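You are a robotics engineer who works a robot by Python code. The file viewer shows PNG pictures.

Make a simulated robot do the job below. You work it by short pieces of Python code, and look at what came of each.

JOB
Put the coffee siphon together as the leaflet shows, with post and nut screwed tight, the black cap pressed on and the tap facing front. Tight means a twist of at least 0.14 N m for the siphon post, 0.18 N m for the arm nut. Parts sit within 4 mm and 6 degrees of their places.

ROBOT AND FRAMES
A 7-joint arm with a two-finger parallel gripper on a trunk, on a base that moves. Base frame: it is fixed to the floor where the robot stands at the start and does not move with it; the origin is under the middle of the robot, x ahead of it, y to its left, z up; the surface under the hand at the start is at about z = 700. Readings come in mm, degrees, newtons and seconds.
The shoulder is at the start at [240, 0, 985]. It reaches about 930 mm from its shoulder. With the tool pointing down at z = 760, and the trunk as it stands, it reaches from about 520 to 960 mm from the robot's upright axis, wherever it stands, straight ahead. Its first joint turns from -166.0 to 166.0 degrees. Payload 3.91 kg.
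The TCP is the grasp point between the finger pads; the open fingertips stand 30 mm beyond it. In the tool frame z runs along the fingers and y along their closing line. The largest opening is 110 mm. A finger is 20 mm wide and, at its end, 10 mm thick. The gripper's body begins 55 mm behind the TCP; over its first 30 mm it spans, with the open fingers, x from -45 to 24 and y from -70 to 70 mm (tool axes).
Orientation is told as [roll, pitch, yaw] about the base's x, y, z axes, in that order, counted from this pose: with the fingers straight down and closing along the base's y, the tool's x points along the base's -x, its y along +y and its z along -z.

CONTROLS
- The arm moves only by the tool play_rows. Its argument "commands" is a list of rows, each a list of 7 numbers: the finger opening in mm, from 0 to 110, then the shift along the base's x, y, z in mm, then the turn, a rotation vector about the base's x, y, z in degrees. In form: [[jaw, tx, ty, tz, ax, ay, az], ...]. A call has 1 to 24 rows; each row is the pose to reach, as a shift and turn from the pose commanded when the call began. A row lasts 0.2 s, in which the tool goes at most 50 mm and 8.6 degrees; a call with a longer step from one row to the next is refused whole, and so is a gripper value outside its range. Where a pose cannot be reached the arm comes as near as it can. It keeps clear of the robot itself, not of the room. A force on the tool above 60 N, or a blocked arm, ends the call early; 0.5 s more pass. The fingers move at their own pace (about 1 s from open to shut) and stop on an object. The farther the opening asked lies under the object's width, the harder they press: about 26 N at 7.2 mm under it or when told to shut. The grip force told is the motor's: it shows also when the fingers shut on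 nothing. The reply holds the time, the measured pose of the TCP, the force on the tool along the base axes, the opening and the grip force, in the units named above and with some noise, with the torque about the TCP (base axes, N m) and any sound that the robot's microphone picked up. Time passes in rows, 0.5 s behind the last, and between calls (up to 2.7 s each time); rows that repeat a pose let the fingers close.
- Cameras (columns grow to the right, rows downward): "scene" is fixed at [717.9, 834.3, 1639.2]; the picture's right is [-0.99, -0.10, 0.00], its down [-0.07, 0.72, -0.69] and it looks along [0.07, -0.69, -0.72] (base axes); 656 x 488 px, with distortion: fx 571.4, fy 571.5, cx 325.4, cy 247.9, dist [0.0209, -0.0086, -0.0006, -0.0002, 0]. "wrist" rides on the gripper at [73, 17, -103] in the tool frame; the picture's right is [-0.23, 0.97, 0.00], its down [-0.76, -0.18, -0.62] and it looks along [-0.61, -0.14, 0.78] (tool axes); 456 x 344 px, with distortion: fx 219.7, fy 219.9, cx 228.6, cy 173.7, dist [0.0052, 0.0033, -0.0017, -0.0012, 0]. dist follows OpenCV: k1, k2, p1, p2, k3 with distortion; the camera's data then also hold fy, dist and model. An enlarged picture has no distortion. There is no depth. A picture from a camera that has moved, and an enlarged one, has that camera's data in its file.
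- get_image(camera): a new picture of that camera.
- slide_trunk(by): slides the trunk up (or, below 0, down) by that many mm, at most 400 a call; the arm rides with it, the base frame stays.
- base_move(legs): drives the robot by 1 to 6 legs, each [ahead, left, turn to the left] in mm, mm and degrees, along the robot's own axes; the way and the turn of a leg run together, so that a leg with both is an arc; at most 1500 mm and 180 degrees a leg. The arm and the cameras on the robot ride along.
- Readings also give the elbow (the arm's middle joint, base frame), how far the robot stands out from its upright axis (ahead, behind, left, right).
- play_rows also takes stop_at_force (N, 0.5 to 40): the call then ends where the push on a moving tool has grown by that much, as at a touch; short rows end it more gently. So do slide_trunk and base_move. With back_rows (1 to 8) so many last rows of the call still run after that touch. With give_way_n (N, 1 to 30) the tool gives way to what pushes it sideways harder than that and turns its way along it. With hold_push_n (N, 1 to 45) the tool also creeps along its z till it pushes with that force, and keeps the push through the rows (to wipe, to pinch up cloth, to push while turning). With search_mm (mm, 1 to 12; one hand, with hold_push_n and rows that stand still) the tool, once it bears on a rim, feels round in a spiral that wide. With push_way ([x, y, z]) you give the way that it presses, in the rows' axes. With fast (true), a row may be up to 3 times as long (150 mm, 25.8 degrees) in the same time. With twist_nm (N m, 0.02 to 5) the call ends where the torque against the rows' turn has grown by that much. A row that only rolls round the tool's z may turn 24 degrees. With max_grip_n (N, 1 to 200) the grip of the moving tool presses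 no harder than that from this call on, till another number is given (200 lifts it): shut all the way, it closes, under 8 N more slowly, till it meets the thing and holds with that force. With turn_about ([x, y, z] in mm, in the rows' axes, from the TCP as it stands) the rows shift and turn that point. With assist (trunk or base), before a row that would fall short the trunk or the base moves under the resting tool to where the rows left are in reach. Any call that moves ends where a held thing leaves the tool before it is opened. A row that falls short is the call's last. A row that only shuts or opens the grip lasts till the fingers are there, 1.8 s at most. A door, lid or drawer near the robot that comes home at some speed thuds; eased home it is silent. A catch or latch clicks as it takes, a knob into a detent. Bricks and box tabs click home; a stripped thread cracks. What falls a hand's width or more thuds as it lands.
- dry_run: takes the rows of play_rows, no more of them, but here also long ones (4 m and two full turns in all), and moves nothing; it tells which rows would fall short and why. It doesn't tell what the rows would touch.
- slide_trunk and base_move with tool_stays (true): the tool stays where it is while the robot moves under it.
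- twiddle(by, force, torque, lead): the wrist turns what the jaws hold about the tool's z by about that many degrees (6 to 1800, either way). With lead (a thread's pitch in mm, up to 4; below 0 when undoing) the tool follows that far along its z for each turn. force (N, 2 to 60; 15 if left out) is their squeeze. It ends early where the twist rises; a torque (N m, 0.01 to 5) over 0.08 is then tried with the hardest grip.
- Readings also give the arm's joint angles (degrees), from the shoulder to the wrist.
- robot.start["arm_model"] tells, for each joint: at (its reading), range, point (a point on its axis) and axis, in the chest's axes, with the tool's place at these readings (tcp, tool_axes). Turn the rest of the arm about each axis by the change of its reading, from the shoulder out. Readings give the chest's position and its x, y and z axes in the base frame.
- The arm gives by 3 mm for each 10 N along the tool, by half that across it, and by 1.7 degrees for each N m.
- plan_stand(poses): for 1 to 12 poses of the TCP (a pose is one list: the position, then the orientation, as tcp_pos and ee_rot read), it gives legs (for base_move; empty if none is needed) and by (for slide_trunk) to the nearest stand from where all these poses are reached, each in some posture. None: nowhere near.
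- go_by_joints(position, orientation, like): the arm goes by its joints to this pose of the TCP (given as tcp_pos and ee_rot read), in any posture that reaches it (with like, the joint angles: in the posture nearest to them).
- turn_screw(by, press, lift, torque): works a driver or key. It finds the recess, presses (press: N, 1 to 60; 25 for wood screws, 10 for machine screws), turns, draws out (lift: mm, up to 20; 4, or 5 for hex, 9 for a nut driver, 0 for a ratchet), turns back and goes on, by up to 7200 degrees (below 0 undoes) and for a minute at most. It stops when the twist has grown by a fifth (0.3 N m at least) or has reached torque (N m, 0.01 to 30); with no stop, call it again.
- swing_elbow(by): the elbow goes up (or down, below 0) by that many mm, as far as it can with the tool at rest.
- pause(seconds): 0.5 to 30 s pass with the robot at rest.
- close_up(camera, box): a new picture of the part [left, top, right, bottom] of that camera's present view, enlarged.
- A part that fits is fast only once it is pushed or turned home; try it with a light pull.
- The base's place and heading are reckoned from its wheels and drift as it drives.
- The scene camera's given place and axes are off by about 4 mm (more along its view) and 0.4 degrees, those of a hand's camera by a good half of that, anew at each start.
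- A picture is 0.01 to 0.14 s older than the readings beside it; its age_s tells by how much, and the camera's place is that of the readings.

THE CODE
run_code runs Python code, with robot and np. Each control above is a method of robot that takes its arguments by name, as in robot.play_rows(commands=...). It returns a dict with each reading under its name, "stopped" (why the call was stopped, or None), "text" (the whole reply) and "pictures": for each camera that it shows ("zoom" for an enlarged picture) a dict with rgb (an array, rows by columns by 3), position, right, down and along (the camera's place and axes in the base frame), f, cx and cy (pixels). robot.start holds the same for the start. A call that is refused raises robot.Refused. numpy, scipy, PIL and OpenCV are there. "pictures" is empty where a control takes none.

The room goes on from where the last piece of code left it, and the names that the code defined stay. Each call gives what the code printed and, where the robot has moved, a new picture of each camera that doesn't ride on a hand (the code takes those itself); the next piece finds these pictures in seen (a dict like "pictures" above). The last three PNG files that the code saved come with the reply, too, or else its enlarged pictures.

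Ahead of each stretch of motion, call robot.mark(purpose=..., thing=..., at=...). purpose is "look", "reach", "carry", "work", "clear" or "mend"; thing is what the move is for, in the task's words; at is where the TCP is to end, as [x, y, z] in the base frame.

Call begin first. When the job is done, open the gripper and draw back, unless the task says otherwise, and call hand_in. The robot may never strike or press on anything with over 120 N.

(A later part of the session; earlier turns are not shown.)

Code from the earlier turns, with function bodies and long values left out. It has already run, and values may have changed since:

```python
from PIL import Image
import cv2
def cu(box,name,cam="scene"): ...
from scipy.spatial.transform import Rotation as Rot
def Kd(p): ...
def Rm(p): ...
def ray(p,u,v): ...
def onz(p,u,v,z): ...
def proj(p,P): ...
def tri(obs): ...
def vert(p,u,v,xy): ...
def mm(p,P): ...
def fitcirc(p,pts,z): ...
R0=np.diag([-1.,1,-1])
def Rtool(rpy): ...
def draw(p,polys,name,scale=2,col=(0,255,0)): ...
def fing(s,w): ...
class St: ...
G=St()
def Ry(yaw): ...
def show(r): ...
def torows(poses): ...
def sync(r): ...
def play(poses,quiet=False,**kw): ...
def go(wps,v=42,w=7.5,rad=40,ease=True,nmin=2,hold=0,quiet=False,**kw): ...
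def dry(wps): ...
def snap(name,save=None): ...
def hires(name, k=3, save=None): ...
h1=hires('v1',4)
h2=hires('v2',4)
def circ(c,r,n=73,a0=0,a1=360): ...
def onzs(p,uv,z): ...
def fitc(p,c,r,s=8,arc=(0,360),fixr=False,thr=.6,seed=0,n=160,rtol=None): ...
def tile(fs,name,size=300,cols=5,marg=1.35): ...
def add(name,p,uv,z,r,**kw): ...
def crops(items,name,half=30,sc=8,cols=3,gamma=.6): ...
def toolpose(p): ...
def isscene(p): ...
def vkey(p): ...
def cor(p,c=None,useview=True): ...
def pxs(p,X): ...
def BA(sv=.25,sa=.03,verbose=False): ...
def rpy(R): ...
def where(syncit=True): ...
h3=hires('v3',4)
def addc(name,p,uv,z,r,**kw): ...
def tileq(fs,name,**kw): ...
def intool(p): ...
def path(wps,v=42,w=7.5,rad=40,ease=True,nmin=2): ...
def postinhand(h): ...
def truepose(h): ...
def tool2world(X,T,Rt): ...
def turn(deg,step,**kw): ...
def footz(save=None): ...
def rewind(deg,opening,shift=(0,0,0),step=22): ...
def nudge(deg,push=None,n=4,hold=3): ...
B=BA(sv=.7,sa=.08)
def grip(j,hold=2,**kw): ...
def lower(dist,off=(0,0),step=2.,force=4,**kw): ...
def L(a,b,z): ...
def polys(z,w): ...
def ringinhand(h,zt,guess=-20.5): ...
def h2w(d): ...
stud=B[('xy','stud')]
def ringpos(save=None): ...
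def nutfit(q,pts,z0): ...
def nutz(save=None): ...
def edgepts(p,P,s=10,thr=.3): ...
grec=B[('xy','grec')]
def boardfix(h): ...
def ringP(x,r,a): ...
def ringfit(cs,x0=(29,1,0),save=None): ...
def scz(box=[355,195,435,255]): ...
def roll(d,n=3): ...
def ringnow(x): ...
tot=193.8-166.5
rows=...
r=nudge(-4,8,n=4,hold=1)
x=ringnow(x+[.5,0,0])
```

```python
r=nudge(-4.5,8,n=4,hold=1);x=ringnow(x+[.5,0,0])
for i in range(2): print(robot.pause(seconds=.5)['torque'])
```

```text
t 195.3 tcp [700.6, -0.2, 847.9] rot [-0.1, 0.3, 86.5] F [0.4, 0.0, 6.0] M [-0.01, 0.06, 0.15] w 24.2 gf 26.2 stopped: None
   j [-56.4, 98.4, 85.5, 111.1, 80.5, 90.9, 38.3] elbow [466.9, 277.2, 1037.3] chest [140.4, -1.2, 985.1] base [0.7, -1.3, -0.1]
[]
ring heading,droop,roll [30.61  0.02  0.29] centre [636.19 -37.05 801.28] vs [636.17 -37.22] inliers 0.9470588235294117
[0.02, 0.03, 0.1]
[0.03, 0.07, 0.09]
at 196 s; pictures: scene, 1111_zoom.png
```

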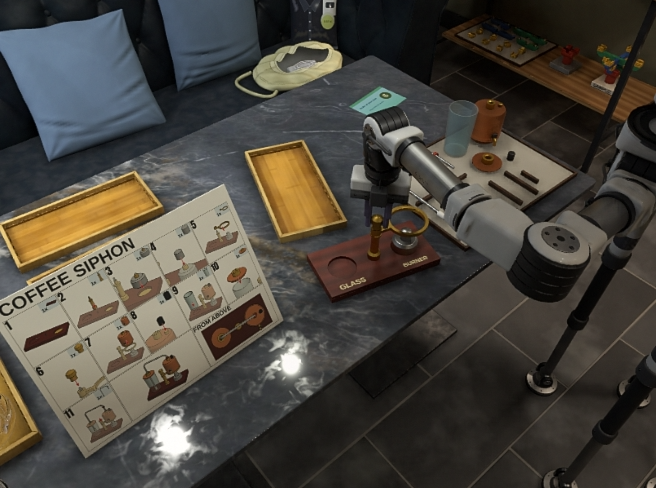

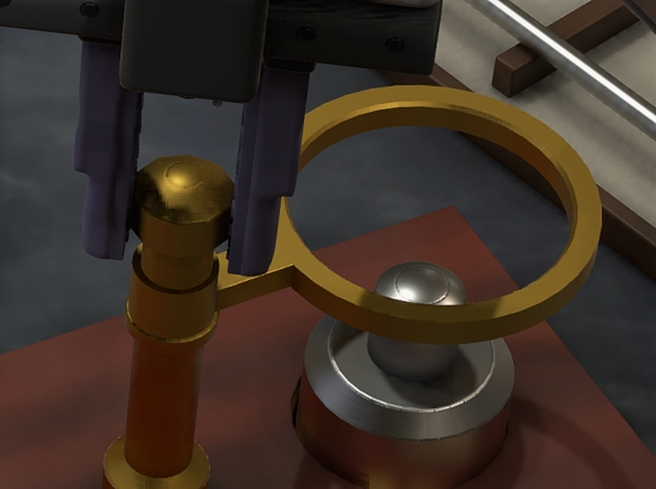

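```python
r=turn(-30,1.5,hold_push_n=8,twist_nm=0.17)
x=ringnow(x+[.5,0,0])
```

```text
t 202.5 tcp [699.7, 0.9, 846.6] rot [0.0, 0.4, 66.0] F [-0.1, -0.4, 0.9] M [0.05, 0.08, -0.11] w 24.2 gf 26.5 stopped: stopped in row 15: the torque grew by the amount asked; the commanded pose is now the measured one
   j [-56.4, 97.3, 84.9, 111.1, 81.0, 91.8, 58.7] elbow [467.1, 280.6, 1034.6] chest [140.8, -1.2, 984.8] base [0.7, -1.3, -0.1]
['stands out: [761.0, 340.0, 345.0, 340.0]', 'chest position: [140.8, -1.2, 984.8]', 'chest axes: [[1.0, 0.0, 0.0001], [0.0, 1.0, 0.0], [-0.0001, 0.0, 1.0]]', 'stopped in row 15: the torque grew by the amount asked; the commanded pose is now the measured one']
ring heading,droop,roll [27.68  0.2  -3.97] centre [634.32 -33.69 801.04] vs [636.17 -37.22] inliers 0.6974789915966386
at 203 s; pictures: scene, 1116_zoom.png
```

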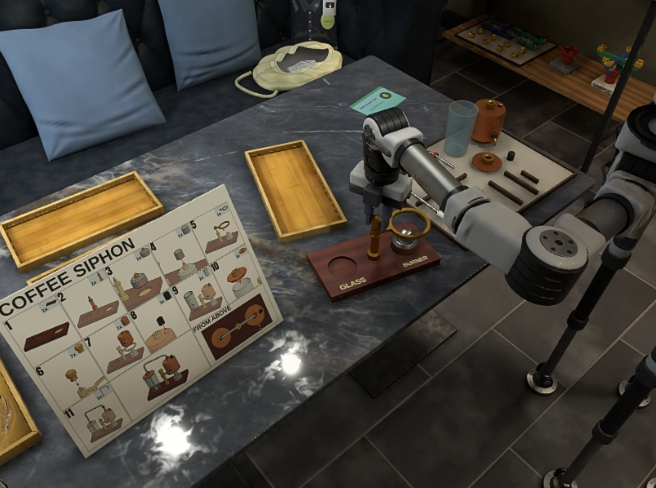

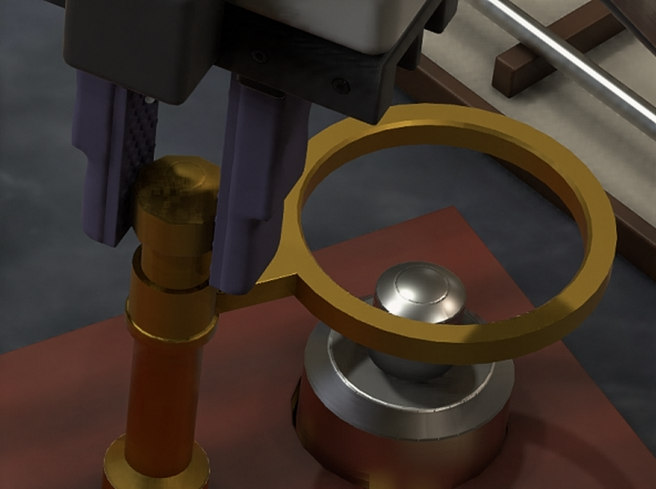

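```python
x=ringfit([scz()],(24.2,0,0),save='a.png')
cS=scz([300,200,450,312])
for C,rr in (([*grec,720.77],31.5),):
    f=fitc(cS,C,rr,s=6);print(f['c']-C,f['n'])
Image.fromarray(cS['rgb']).save('b.png');board0=cS
```

```text
ring heading,droop,roll [24.71 -0.03  0.26] centre [632.6  -30.2  801.34] vs [636.17 -37.22] inliers 0.9171270718232044
[0.2  0.56 0.  ] 0.9875
at 203 s; pictures: a.png, b.png
```

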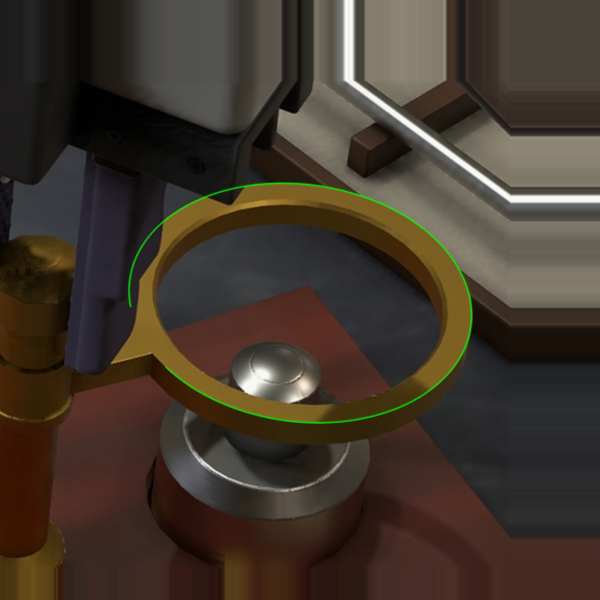

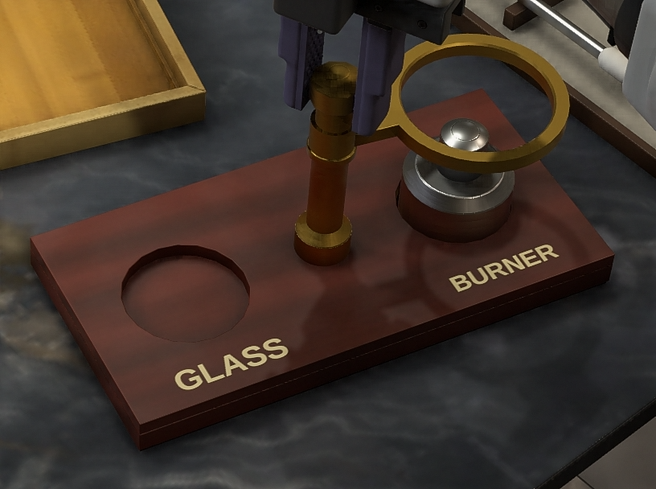

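```python
robot.mark(purpose="mend",thing="ring arm",at=[*stud,826])
rows=[[110,0,0,0,0,0,0]]*3+[[110,0,0,-d,0,0,a] for d,a in ((3,-2),(9,-3),(15,-3),(19,-3),(20.5,-2),(20.5,0),(20.5,1.5))]
r=robot.play_rows(commands=rows);G.last=r;sync(r);G.jaw=110.;show(r)
x=ringfit([scz()],x)
rows=[[110,0,0,0,0,0,a] for a in np.arange(1,7.1,1)]
r=robot.play_rows(commands=rows,stop_at_force=12);G.last=r;sync(r);show(r)
x=ringnow(x+[5.5,0,0])
cS=scz([300,200,450,312]);f=fitc(cS,[*grec,720.77],31.5,s=6);print(f['c']-[*grec,720.77],f['n'])
```

```text
t 206.0 tcp [700.8, -0.2, 825.8] rot [-0.3, 0.2, 67.7] F [0.0, 0.9, 0.7] M [-0.02, 0.03, -0.04] w 110.3 gf 0.0 stopped: None
   j [-56.3, 96.0, 87.1, 111.7, 83.3, 90.0, 56.8] elbow [466.5, 278.9, 1023.4] chest [140.8, -1.2, 985.0] base [0.7, -1.3, -0.1]
ring heading,droop,roll [24.68 -0.03  0.23] centre [632.59 -30.16 801.33] vs [636.17 -37.22] inliers 0.8944444444444445
t 207.9 tcp [699.5, 2.2, 825.6] rot [-0.1, 0.2, 74.6] F [0.4, 3.7, 1.0] M [0.13, -0.01, -0.2] w 110.4 gf 0.3 stopped: None
   j [-56.6, 96.4, 87.4, 111.7, 83.1, 89.8, 50.1] elbow [465.7, 278.2, 1026.1] chest [140.8, -1.1, 985.0] base [0.7, -1.3, -0.1]
ring heading,droop,roll [28.15  0.02  0.04] centre [634.61 -34.23 801.27] vs [636.17 -37.22] inliers 0.8654970760233918
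[0.29 0.52 0.  ] 0.9375
at 208 s; pictures: scene, 1121_zoom.png, 1123_zoom.png, 1124_zoom.png
```

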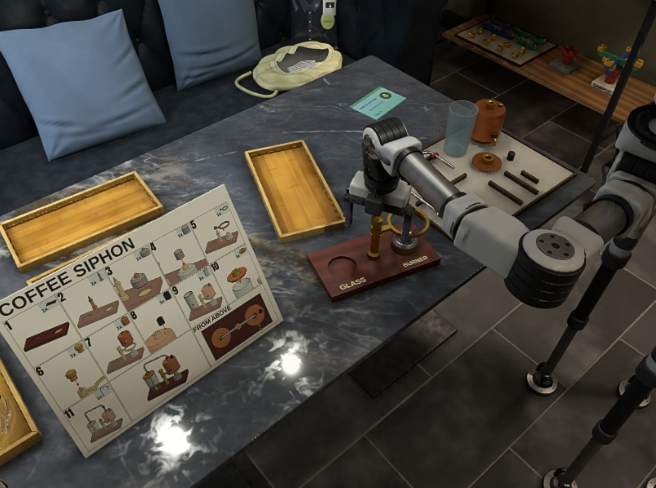

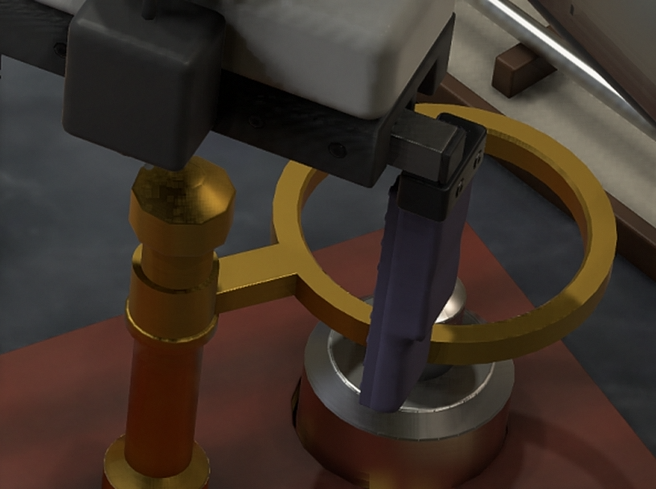

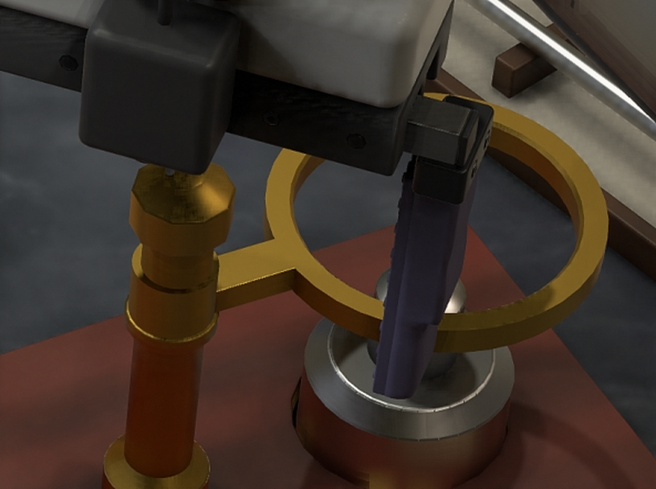

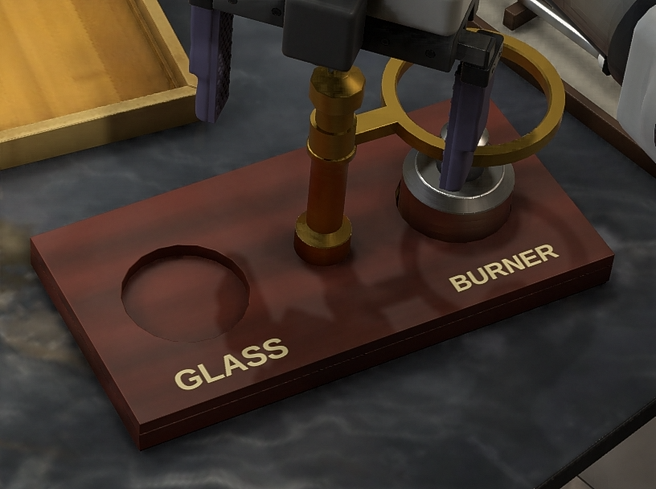

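```python
roll(2.3,3);x=ringnow(x+[3,0,0])
for i in range(2): print(robot.pause(seconds=.5)['torque']) if i<0 else None
```

```text
[-0.2, 0.3, 76.8] [0.0, 4.8, 0.0] [0.14, 0.02, -0.29] None
ring heading,droop,roll [30.35  0.03  0.04] centre [636.02 -36.76 801.26] vs [636.17 -37.22] inliers 0.9207317073170732
at 209 s; pictures: scene, 1127_zoom.png
```

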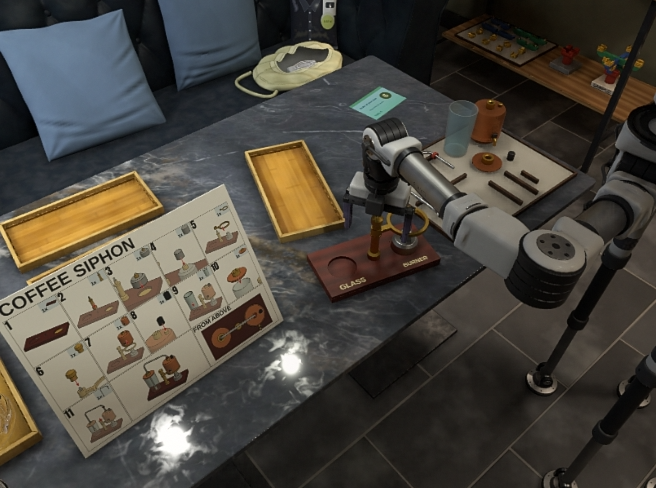

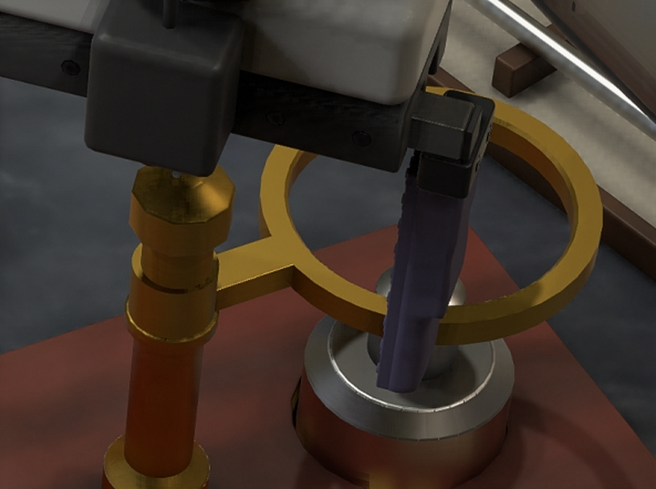

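```python
import glob,os
fs=sorted(glob.glob('*zoom*.png'))[-8:];print(os.getcwd(),fs,len(glob.glob('*')))
def ld(n):
    c=glob.glob('**/'+n,recursive=True);return np.array(Image.open(c[0]).convert('RGB'))
A=[ld(n) for n in('1111_zoom.png','1116_zoom.png','1121_zoom.png','1127_zoom.png')]
def cr(a,y0,y1): return cv2.resize((255*(a[y0:y1,95:245]/255.)**.55).astype(np.uint8),None,fx=3,fy=3,interpolation=cv2.INTER_CUBIC)
Image.fromarray(np.vstack([np.hstack([cr(a,150,350) for a in A]),np.hstack([cr(a,420,489) for a in A])])).save('a.png')
```

```text
/workdir/runs/start0 [] 6
at 209 s; pictures: a.png
```

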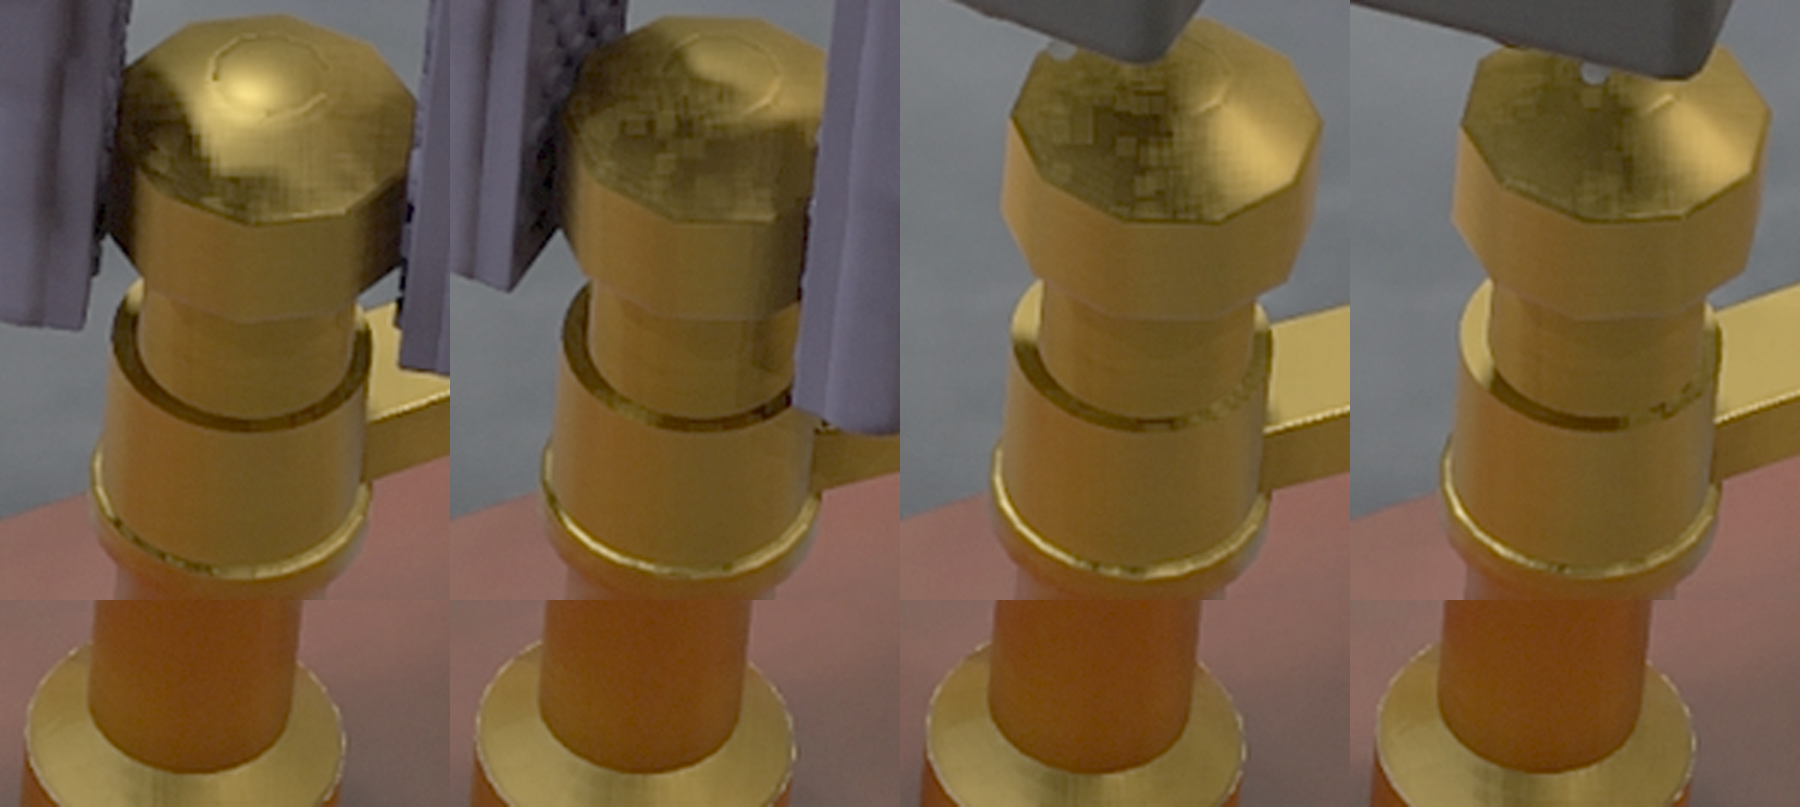

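```python
bo=B[('xy','boiler')]
zb=robot.close_up(camera="scene",box=[455,90,535,150])["pictures"]["zoom"];cb=cor(zb)
draw(cb,[circ([*bo,799.2],40),circ([*bo,815.2],11),circ([*bo,706],34,a0=20,a1=160),circ([*bo,716],42,a0=20,a1=160)],'a.png',2)
c3=cor(h3);c2=cor(h2);c1=cor(h1)
for n,o in dict(root=[(c3,286,607),(c2,469,420),(c1,828,511)],knob=[(c3,318,672),(c2,493,462),(c1,847,513)],spout=[(c3,430,610),(c2,556,433),(c1,868,473)]).items():
    X,e=tri(o);d=X[:2]-bo;print(n,X,e,np.linalg.norm(d),np.degrees(np.arctan2(d[1],d[0])))
d=B[('xy','filler')]-bo;print(np.linalg.norm(d),np.degrees(np.arctan2(d[1],d[0])))
im=draw(c3,[circ([*bo,706],34,a0=100,a1=260),circ([*bo,716],42,a0=100,a1=260)],None,1);Image.fromarray(im[200:900,0:600]).save('b.png')
```

```text
root [ 412.41 -444.81  739.58] [0.61 0.23 0.41] 42.85852913067047 110.24082054654842
knob [ 407.83 -432.85  755.07] [0.51 0.61 0.69] 55.665670992113746 110.39696611424226
spout [ 405.61 -424.77  724.39] [0.88 0.1  0.81] 64.01551970587332 109.7456079417682
28.106195460428783 -159.65534870317774
at 209 s; pictures: a.png, b.png
```

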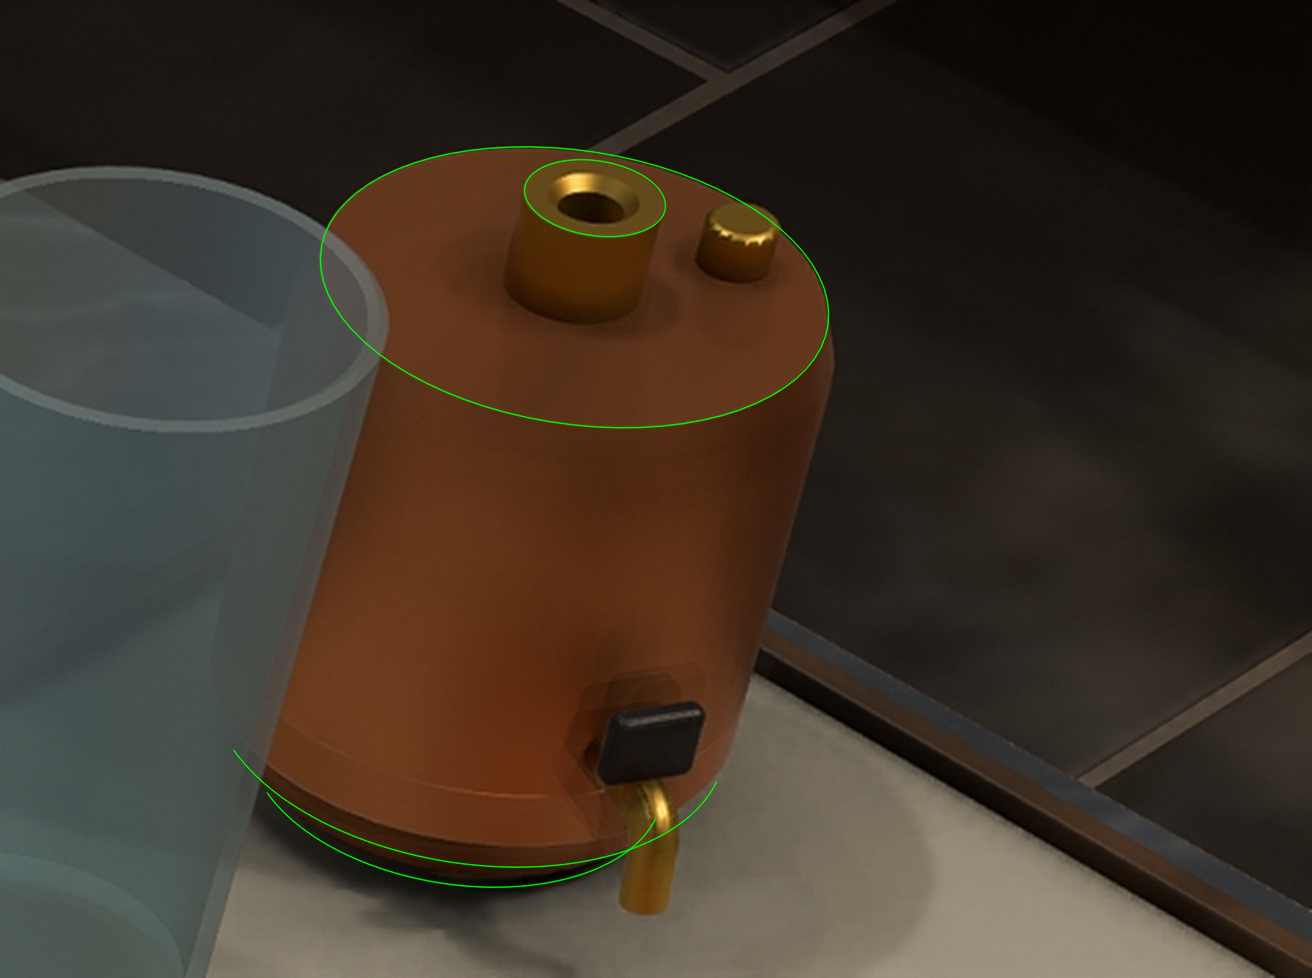

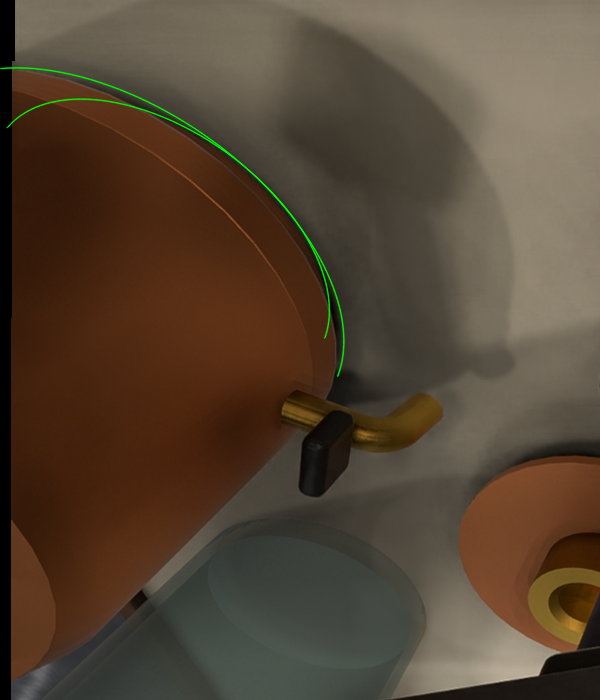

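```python
G.p=np.array([700.6,.6,825.7]);G.R=Ry(77.2)
robot.mark(purpose="clear",thing="ring arm",at=[700,0,880])
r=play([(G.p+[0,0,1],Ry(74),110.),(G.p+[0,0,12],Ry(71),110.),(G.p+[-2,-3,35],Ry(68),110.)],quiet=True)
robot.mark(purpose="reach",thing="boiler",at=[*bo,797])
r=go([([680,-35,905],Ry(60)),([*bo,910],Ry(20.35)),([*bo,797],Ry(20.35))],v=42,rad=38,hold=1)
T,Rt=where(False)
h=hires('v33',4);q=intool(h)
a=fitc(q,[0,0,799.2-797],40,s=16);b=fitc(q,[0,0,815.2-797],11,s=16,rtol=.7);d=fitc(q,[-28.1,0,806.4-797],5,s=14,rtol=1)
for f in(a,b,d):print(f['c'],round(f['r'],2),f['n'])
Image.fromarray(h['rgb'][100:1000,300:1500]).save('a.png');tile([a,b,d],'b.png',cols=3,size=400)
x=ringnow(x+[1,0,0])
```

```text
>> ["joints allow a turn about the tool's z of: [110.0, -230.0]"]
t 213.8 tcp [426.3, -485.9, 798.7] rot [-0.3, 0.3, 20.3] F [-0.5, 0.1, 0.3] M [-0.02, 0.0, -0.01] w 110.3 gf 0.1 stopped: None
   j [19.5, 100.0, 95.9, 99.2, 80.9, 82.3, 42.2] elbow [564.2, -152.0, 1043.5] chest [140.8, -1.2, 985.0] base [0.7, -1.3, -0.1]
   >> ["joints allow a turn about the tool's z of: [130.0, -220.0]"]
cam-derived tcp [ 427.76 -486.06  796.69] rpy [-0.21  0.38 20.42] | minus cmd [ 0.53 -1.03 -0.31] [-0.33  0.28  0.07]
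[-0.66  1.87  2.2 ] 39.68 0.66875
[-0.95  1.85 18.2 ] 10.92 0.9875
[-28.25   1.82   9.4 ] 4.89 0.625
ring heading,droop,roll [31.02  0.06  0.36] centre [636.47 -37.51 801.22] vs [636.17 -37.22] inliers 0.9797979797979798
at 214 s; pictures: scene, a.png, b.png
```

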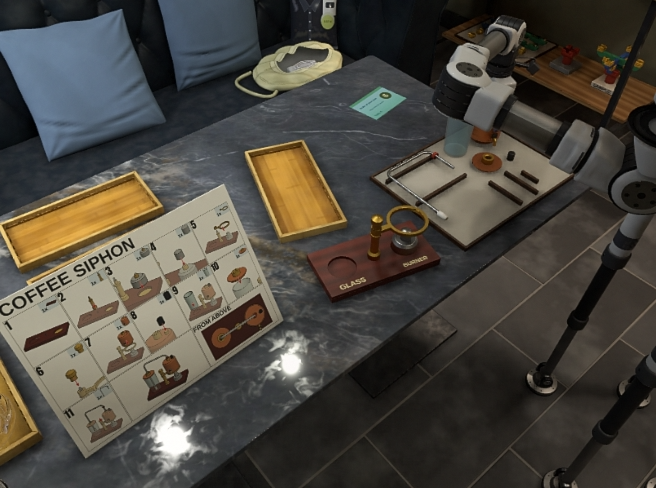

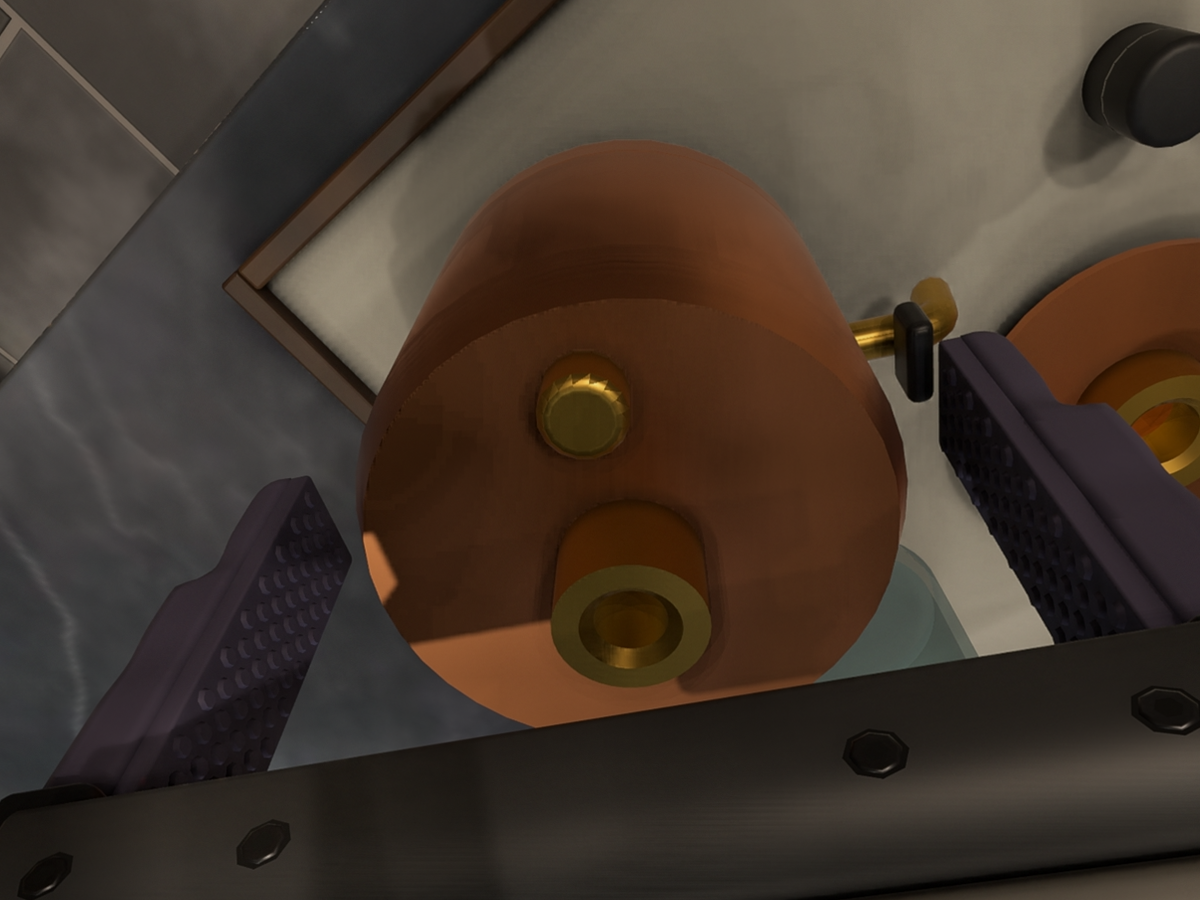

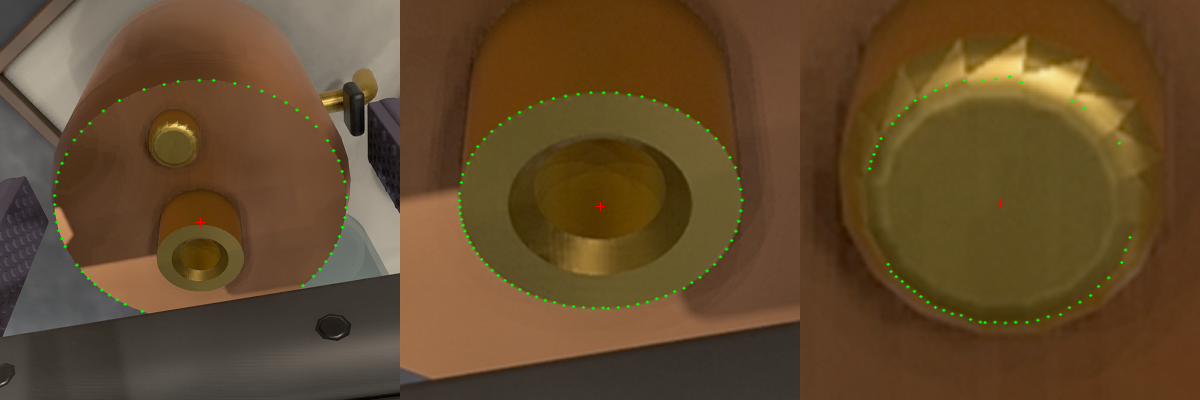

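```python
G.R=Rot.from_rotvec(np.radians([-.35,.25,.05])).as_matrix()@G.R
tp=G.p+h2w([-.2,1.7,0]);Rg=Ry(20.35)
r=play([(tp,Rg,110.)]+[(tp,Rg,0.)]*4)
G.p=np.r_[bo,797.8]
robot.mark(purpose="carry",thing="boiler",at=[636.3,-37.3,879])
r=go([(G.p+[0,0,20],None)],v=10,hold=1,ease=True)
def boilerinhand(h,zt=797.9):
    q=intool(h)
    a=fitc(q,[0,0,799.2-zt],40,s=12);b=fitc(q,[0,0,815.2-zt],11,s=12,rtol=.7);d=fitc(q,[-28.1,0,806.4-zt],4.4,s=8,rtol=.5)
    for f in(a,b,d):print(f['c'],round(f['r'],2),f['n'])
    return a,b,d
h=hires('v34',4);fs=boilerinhand(h)
```

```text
t 215.3 tcp [425.8, -484.5, 797.1] rot [0.0, 0.0, 20.2] F [0.1, 0.4, 0.5] M [0.03, 0.03, -0.02] w 85.4 gf 26.0 stopped: None
   j [19.6, 100.2, 96.0, 99.5, 80.9, 82.5, 41.9] elbow [564.2, -152.0, 1043.5] chest [140.8, -1.2, 985.0] base [0.7, -1.3, -0.1]
   >> ['mean force: [0.05, -0.13, 0.21]', "joints allow a turn about the tool's z of: [130.0, -220.0]"]
t 216.6 tcp [428.0, -483.7, 818.6] rot [0.0, 0.0, 20.2] F [0.5, 0.4, -2.7] M [0.04, -0.02, -0.01] w 85.4 gf 25.8 stopped: None
   j [19.3, 101.6, 94.3, 99.3, 79.2, 83.9, 42.2] elbow [559.2, -149.3, 1051.9] chest [140.9, -1.3, 985.0] base [0.7, -1.3, -0.1]
   >> ["joints allow a turn about the tool's z of: [130.0, -220.0]"]
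[ 0.76 -0.02  1.3 ] 40.31 0.61875
[ 0.71  0.05 17.3 ] 11.09 0.99375
[-27.36   0.     8.5 ] 4.55 0.75
at 217 s; pictures: scene, 1186_zoom.png, 1187_zoom.png, 1188_zoom.png
```

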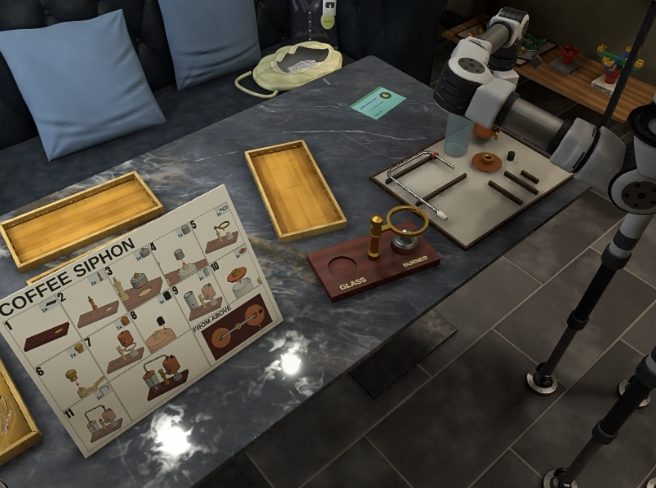

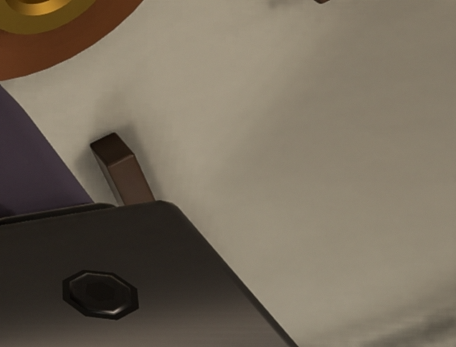

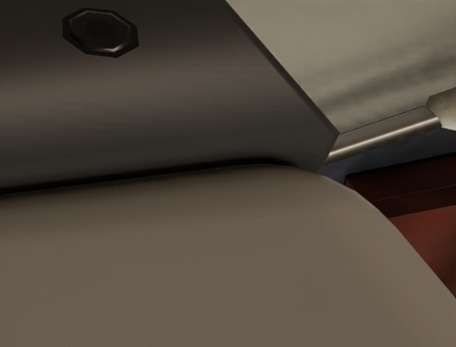

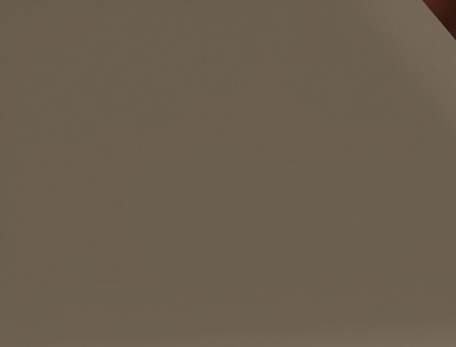

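```python
rc=np.array([636.35,-37.4]);Rb=Ry(30.8)
tgt=rc-(Rb@R0@[.35,0,0])[:2]
ps=path([([422,-480,962],Ry(21)),([520,-250,965],Ry(26)),([*tgt,958],Rb),([*tgt,902],Rb)],v=36,w=6,rad=35);print(len(ps))
r=play(ps+[ps[-1]])
T,Rt=where(False)
h=hires('v35',4);fs=boilerinhand(h,797.2)
print(tool2world(fs[1]['c'],T,Rt))
cS=scz([360,170,460,245])
X=tool2world([.35,0,-77.2],T,Rt)
draw(cS,[circ([*rc,X[2]],43,a0=0,a1=180),circ([*rc,X[2]-14],35,a0=0,a1=180),circ([*rc,801.3],44)],'a.png',2)
c=cor(h);im=draw(c,[circ([*rc,801.3],44),circ([*rc,X[2]],43)],None,1);Image.fromarray(im[100:1000,300:1500]).save('b.png')
```

```text
20
t 221.2 tcp [637.0, -36.4, 900.7] rot [0.0, 0.2, 30.8] F [-0.4, -0.4, -4.0] M [-0.01, 0.02, 0.02] w 85.4 gf 25.9 stopped: None
   j [-57.3, 102.0, 77.0, 120.9, 72.8, 94.7, 83.5] elbow [457.7, 276.1, 1065.6] chest [139.6, -1.0, 982.6] base [0.7, -1.3, -0.1]
   >> ["joints allow a turn about the tool's z of: [90.0, -260.0]"]
cam-derived tcp [635.69 -37.73 899.58] rpy [-0.08  0.28 30.82] | minus cmd [-0.36 -0.15 -2.42] [-0.21  0.19  0.02]
[0.21 0.06 2.  ] 40.01 0.69375
[ 0.16  0.18 18.  ] 11.01 0.98125
[-27.37   0.09   9.2 ] 4.28 0.725
[635.8  -37.43 917.57]
at 221 s; pictures: scene, a.png, b.png
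```

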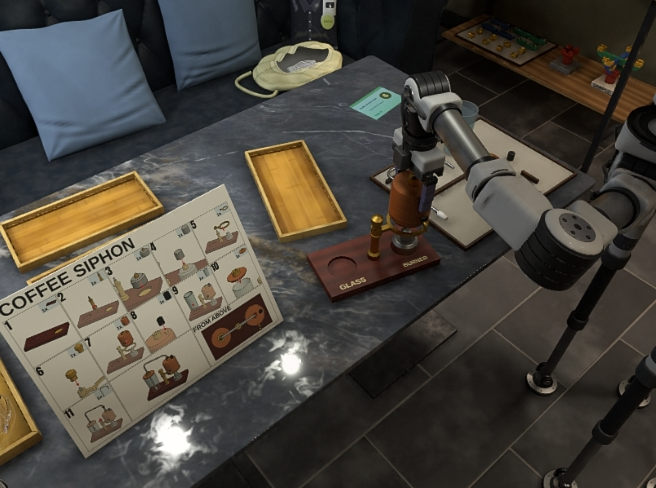

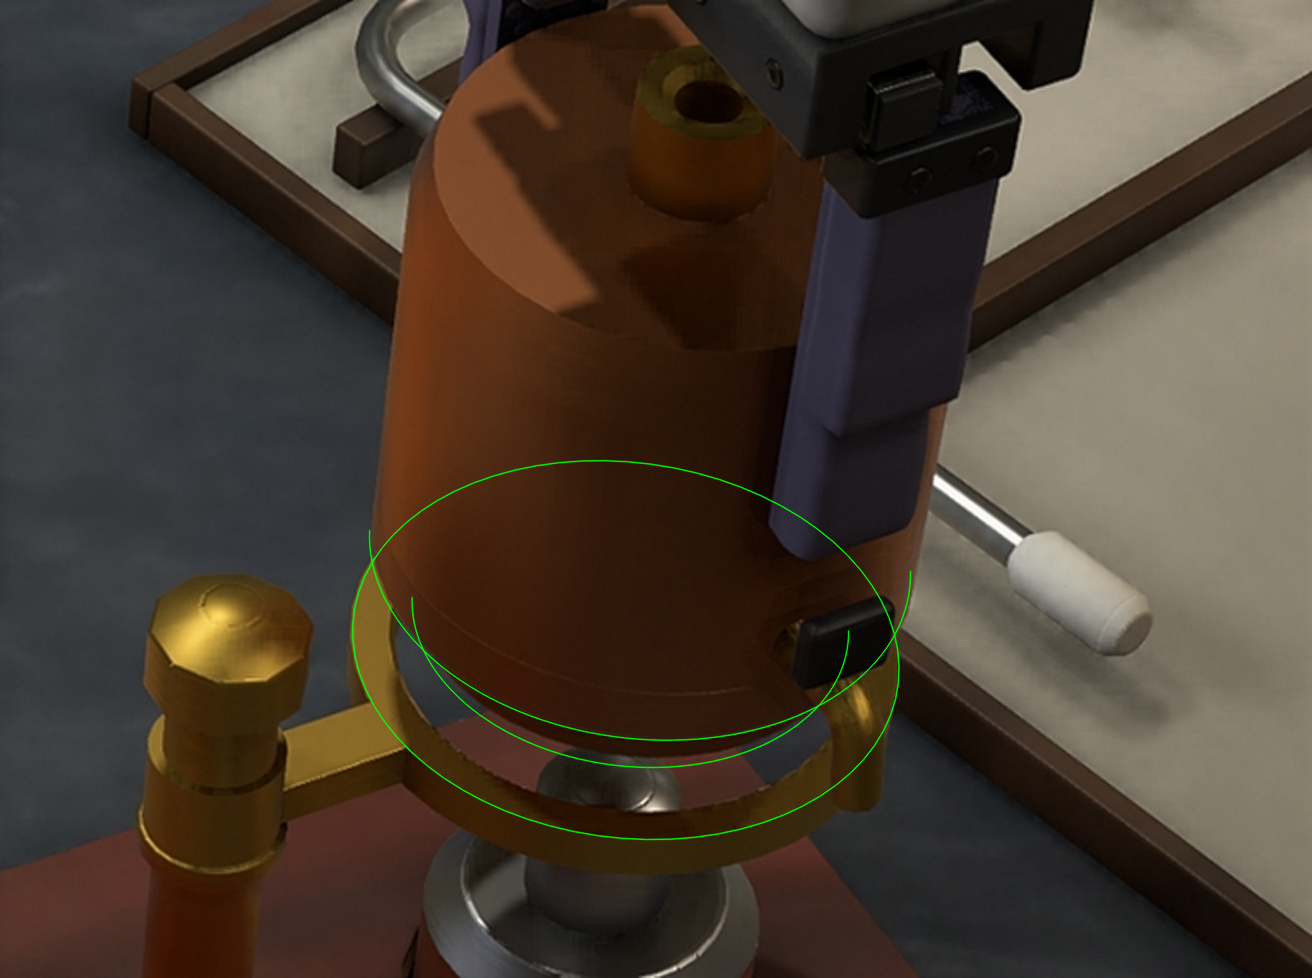

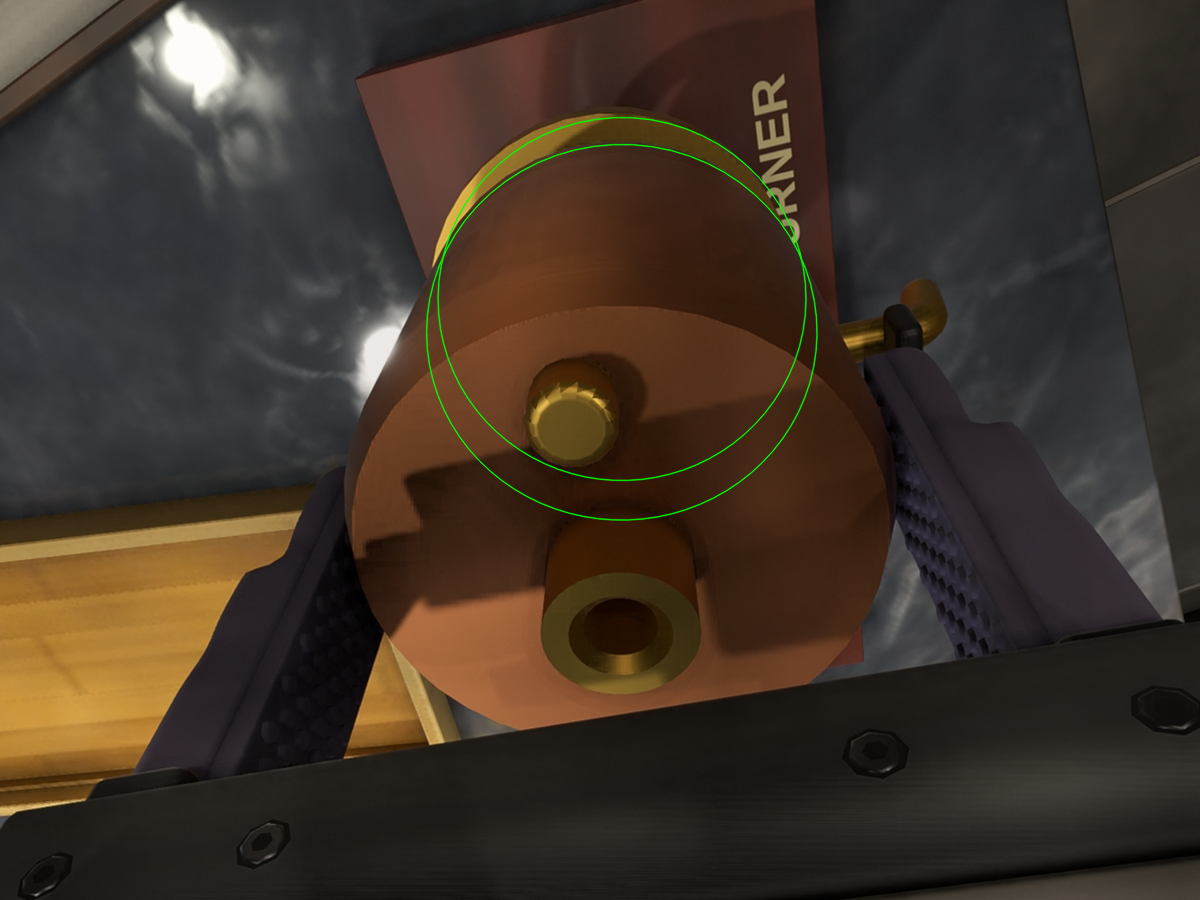

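```python
r=lower(25,(.2,-.9),step=2.5,force=5)
T,Rt=where(False)
h=hires('v36',4);fs=boilerinhand(h,797.2)
cS=scz([360,170,460,245])
draw(cS,[circ([*rc,801.3],43,a0=0,a1=180),circ([*rc,880.5],40),circ([*rc,896.5],11)],'a.png',2)
```

```text
t 223.7 tcp [636.3, -36.6, 877.5] rot [0.0, 0.0, 30.9] F [1.3, -1.7, -0.1] M [0.05, -0.04, -0.06] w 85.4 gf 25.6 stopped: None
   j [-57.3, 100.5, 79.6, 122.3, 75.6, 92.9, 82.9] elbow [459.3, 277.9, 1053.9] chest [139.6, -1.1, 982.7] base [0.7, -1.3, -0.1]
   >> ["joints allow a turn about the tool's z of: [90.0, -260.0]"]
cam-derived tcp [635.74 -36.74 877.41] rpy [-0.1   0.1  30.95] | minus cmd [-0.51  1.74  0.41] [-0.14  0.03  0.15]
[0.25 0.06 2.  ] 40.05 0.6625
[ 0.16  0.16 18.  ] 11.0 0.9875
[-27.4    0.12   9.2 ] 4.26 0.725
at 224 s; pictures: scene, a.png
```

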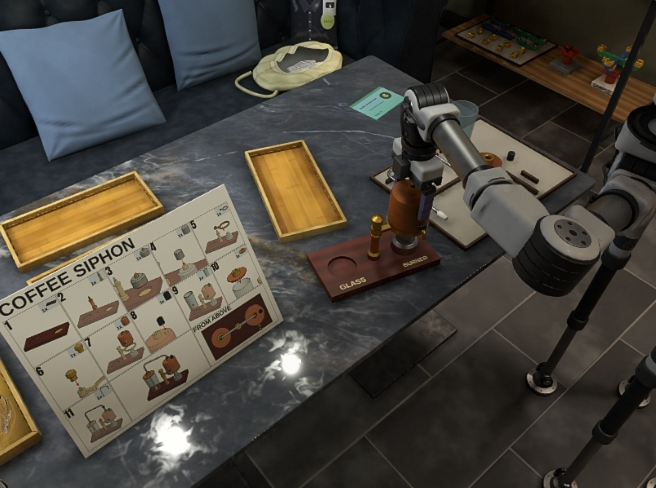

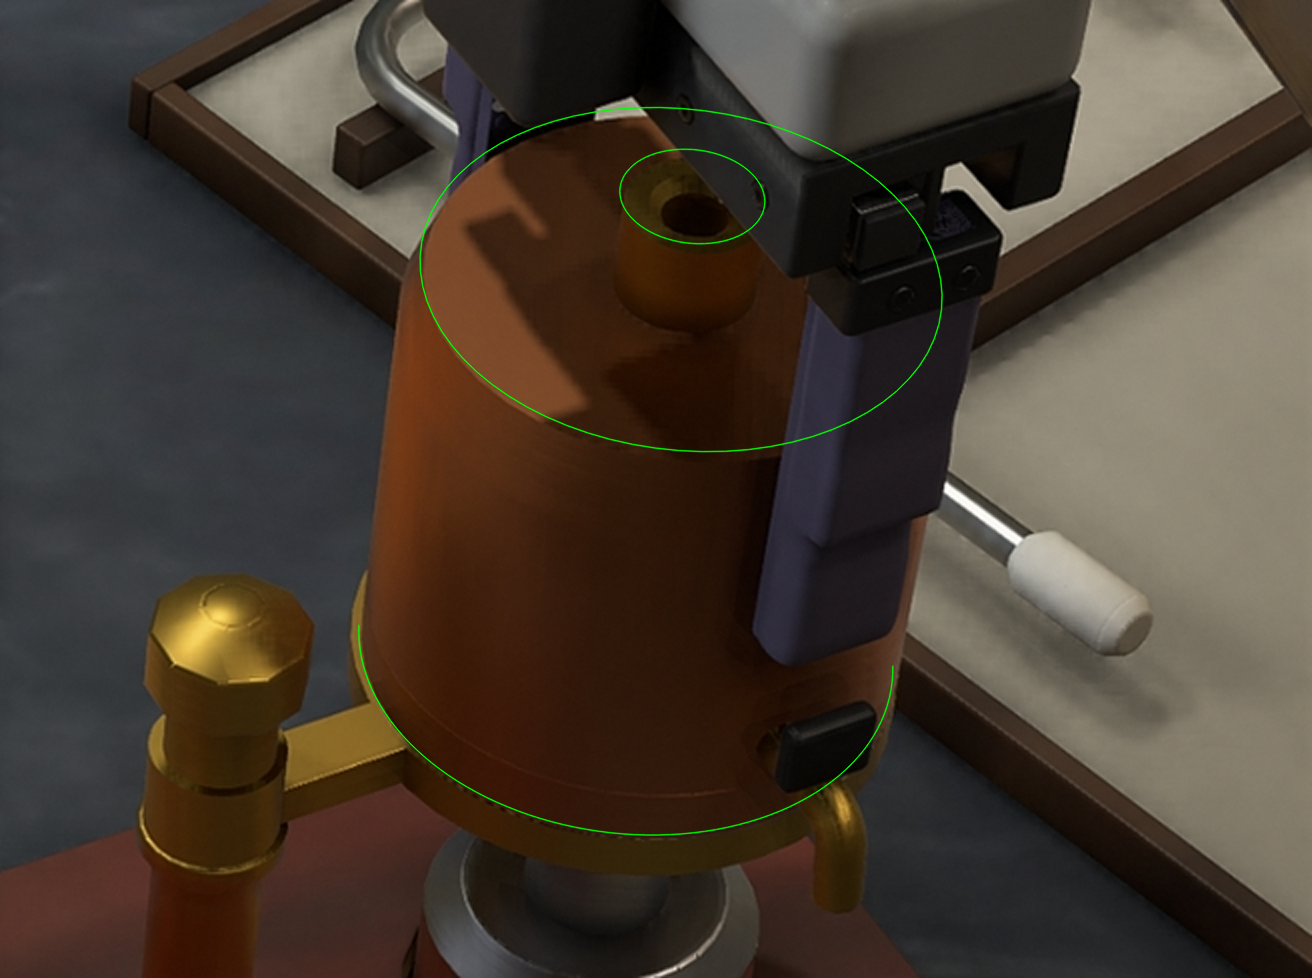

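```python
G.p=np.array([636.1,-37.2,877.2])
robot.mark(purpose="clear",thing="boiler",at=[636,-37,945])
r=grip(110,hold=0,quiet=True)
cx=B[('xy','cap')]
robot.mark(purpose="reach",thing="black cap",at=[*cx,741])
r=go([([636,-37.5,960],Rb),([560,-135,945],Rb),([*cx,860],Rb,36),([*cx,741.5],Rb)],v=42,rad=34,hold=1)
T,Rt=where(False)
h=hires('v37',4);q=intool(h)
a=fitc(q,[0,0,706-741.3],9,s=16,arc=(110,225),fixr=True);b=fitc(q,[0,0,725.2-741.3],9,s=16,arc=(-70,70),fixr=True)
for f in(a,b):print(f['c'],round(f['r'],2),f['n'])
Image.fromarray(h['rgb'][200:900,500:1400]).save('a.png');tile([a,b],'b.png',cols=2,size=400)
zb=cu([355,165,455,265],"c.png")
```

```text
>> ['mean force: [0.42, -0.63, 0.67]', "joints allow a turn about the tool's z of: [90.0, -260.0]"]
t 228.2 tcp [364.8, -395.2, 739.9] rot [0.0, -0.1, 30.5] F [-0.5, 0.2, 0.1] M [0.01, 0.01, 0.0] w 35.6 gf 0.0 stopped: None
   j [13.7, 99.2, 101.8, 120.9, 88.0, 75.2, 16.1] elbow [578.6, -118.6, 1038.4] chest [139.8, 0.7, 985.5] base [0.7, -1.3, -0.1]
   >> ["joints allow a turn about the tool's z of: [150.0, -190.0]"]
cam-derived tcp [ 362.83 -395.95  739.75] rpy [ 0.06  0.03 30.6 ] | minus cmd [-0.95 -1.68 -1.75] [ 0.04  0.05 -0.2 ]
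[  1.65   1.28 -35.3 ] 9 1.0
[  2.26   1.19 -16.1 ] 9 1.0
at 228 s; pictures: scene, a.png, b.png, c.png
```

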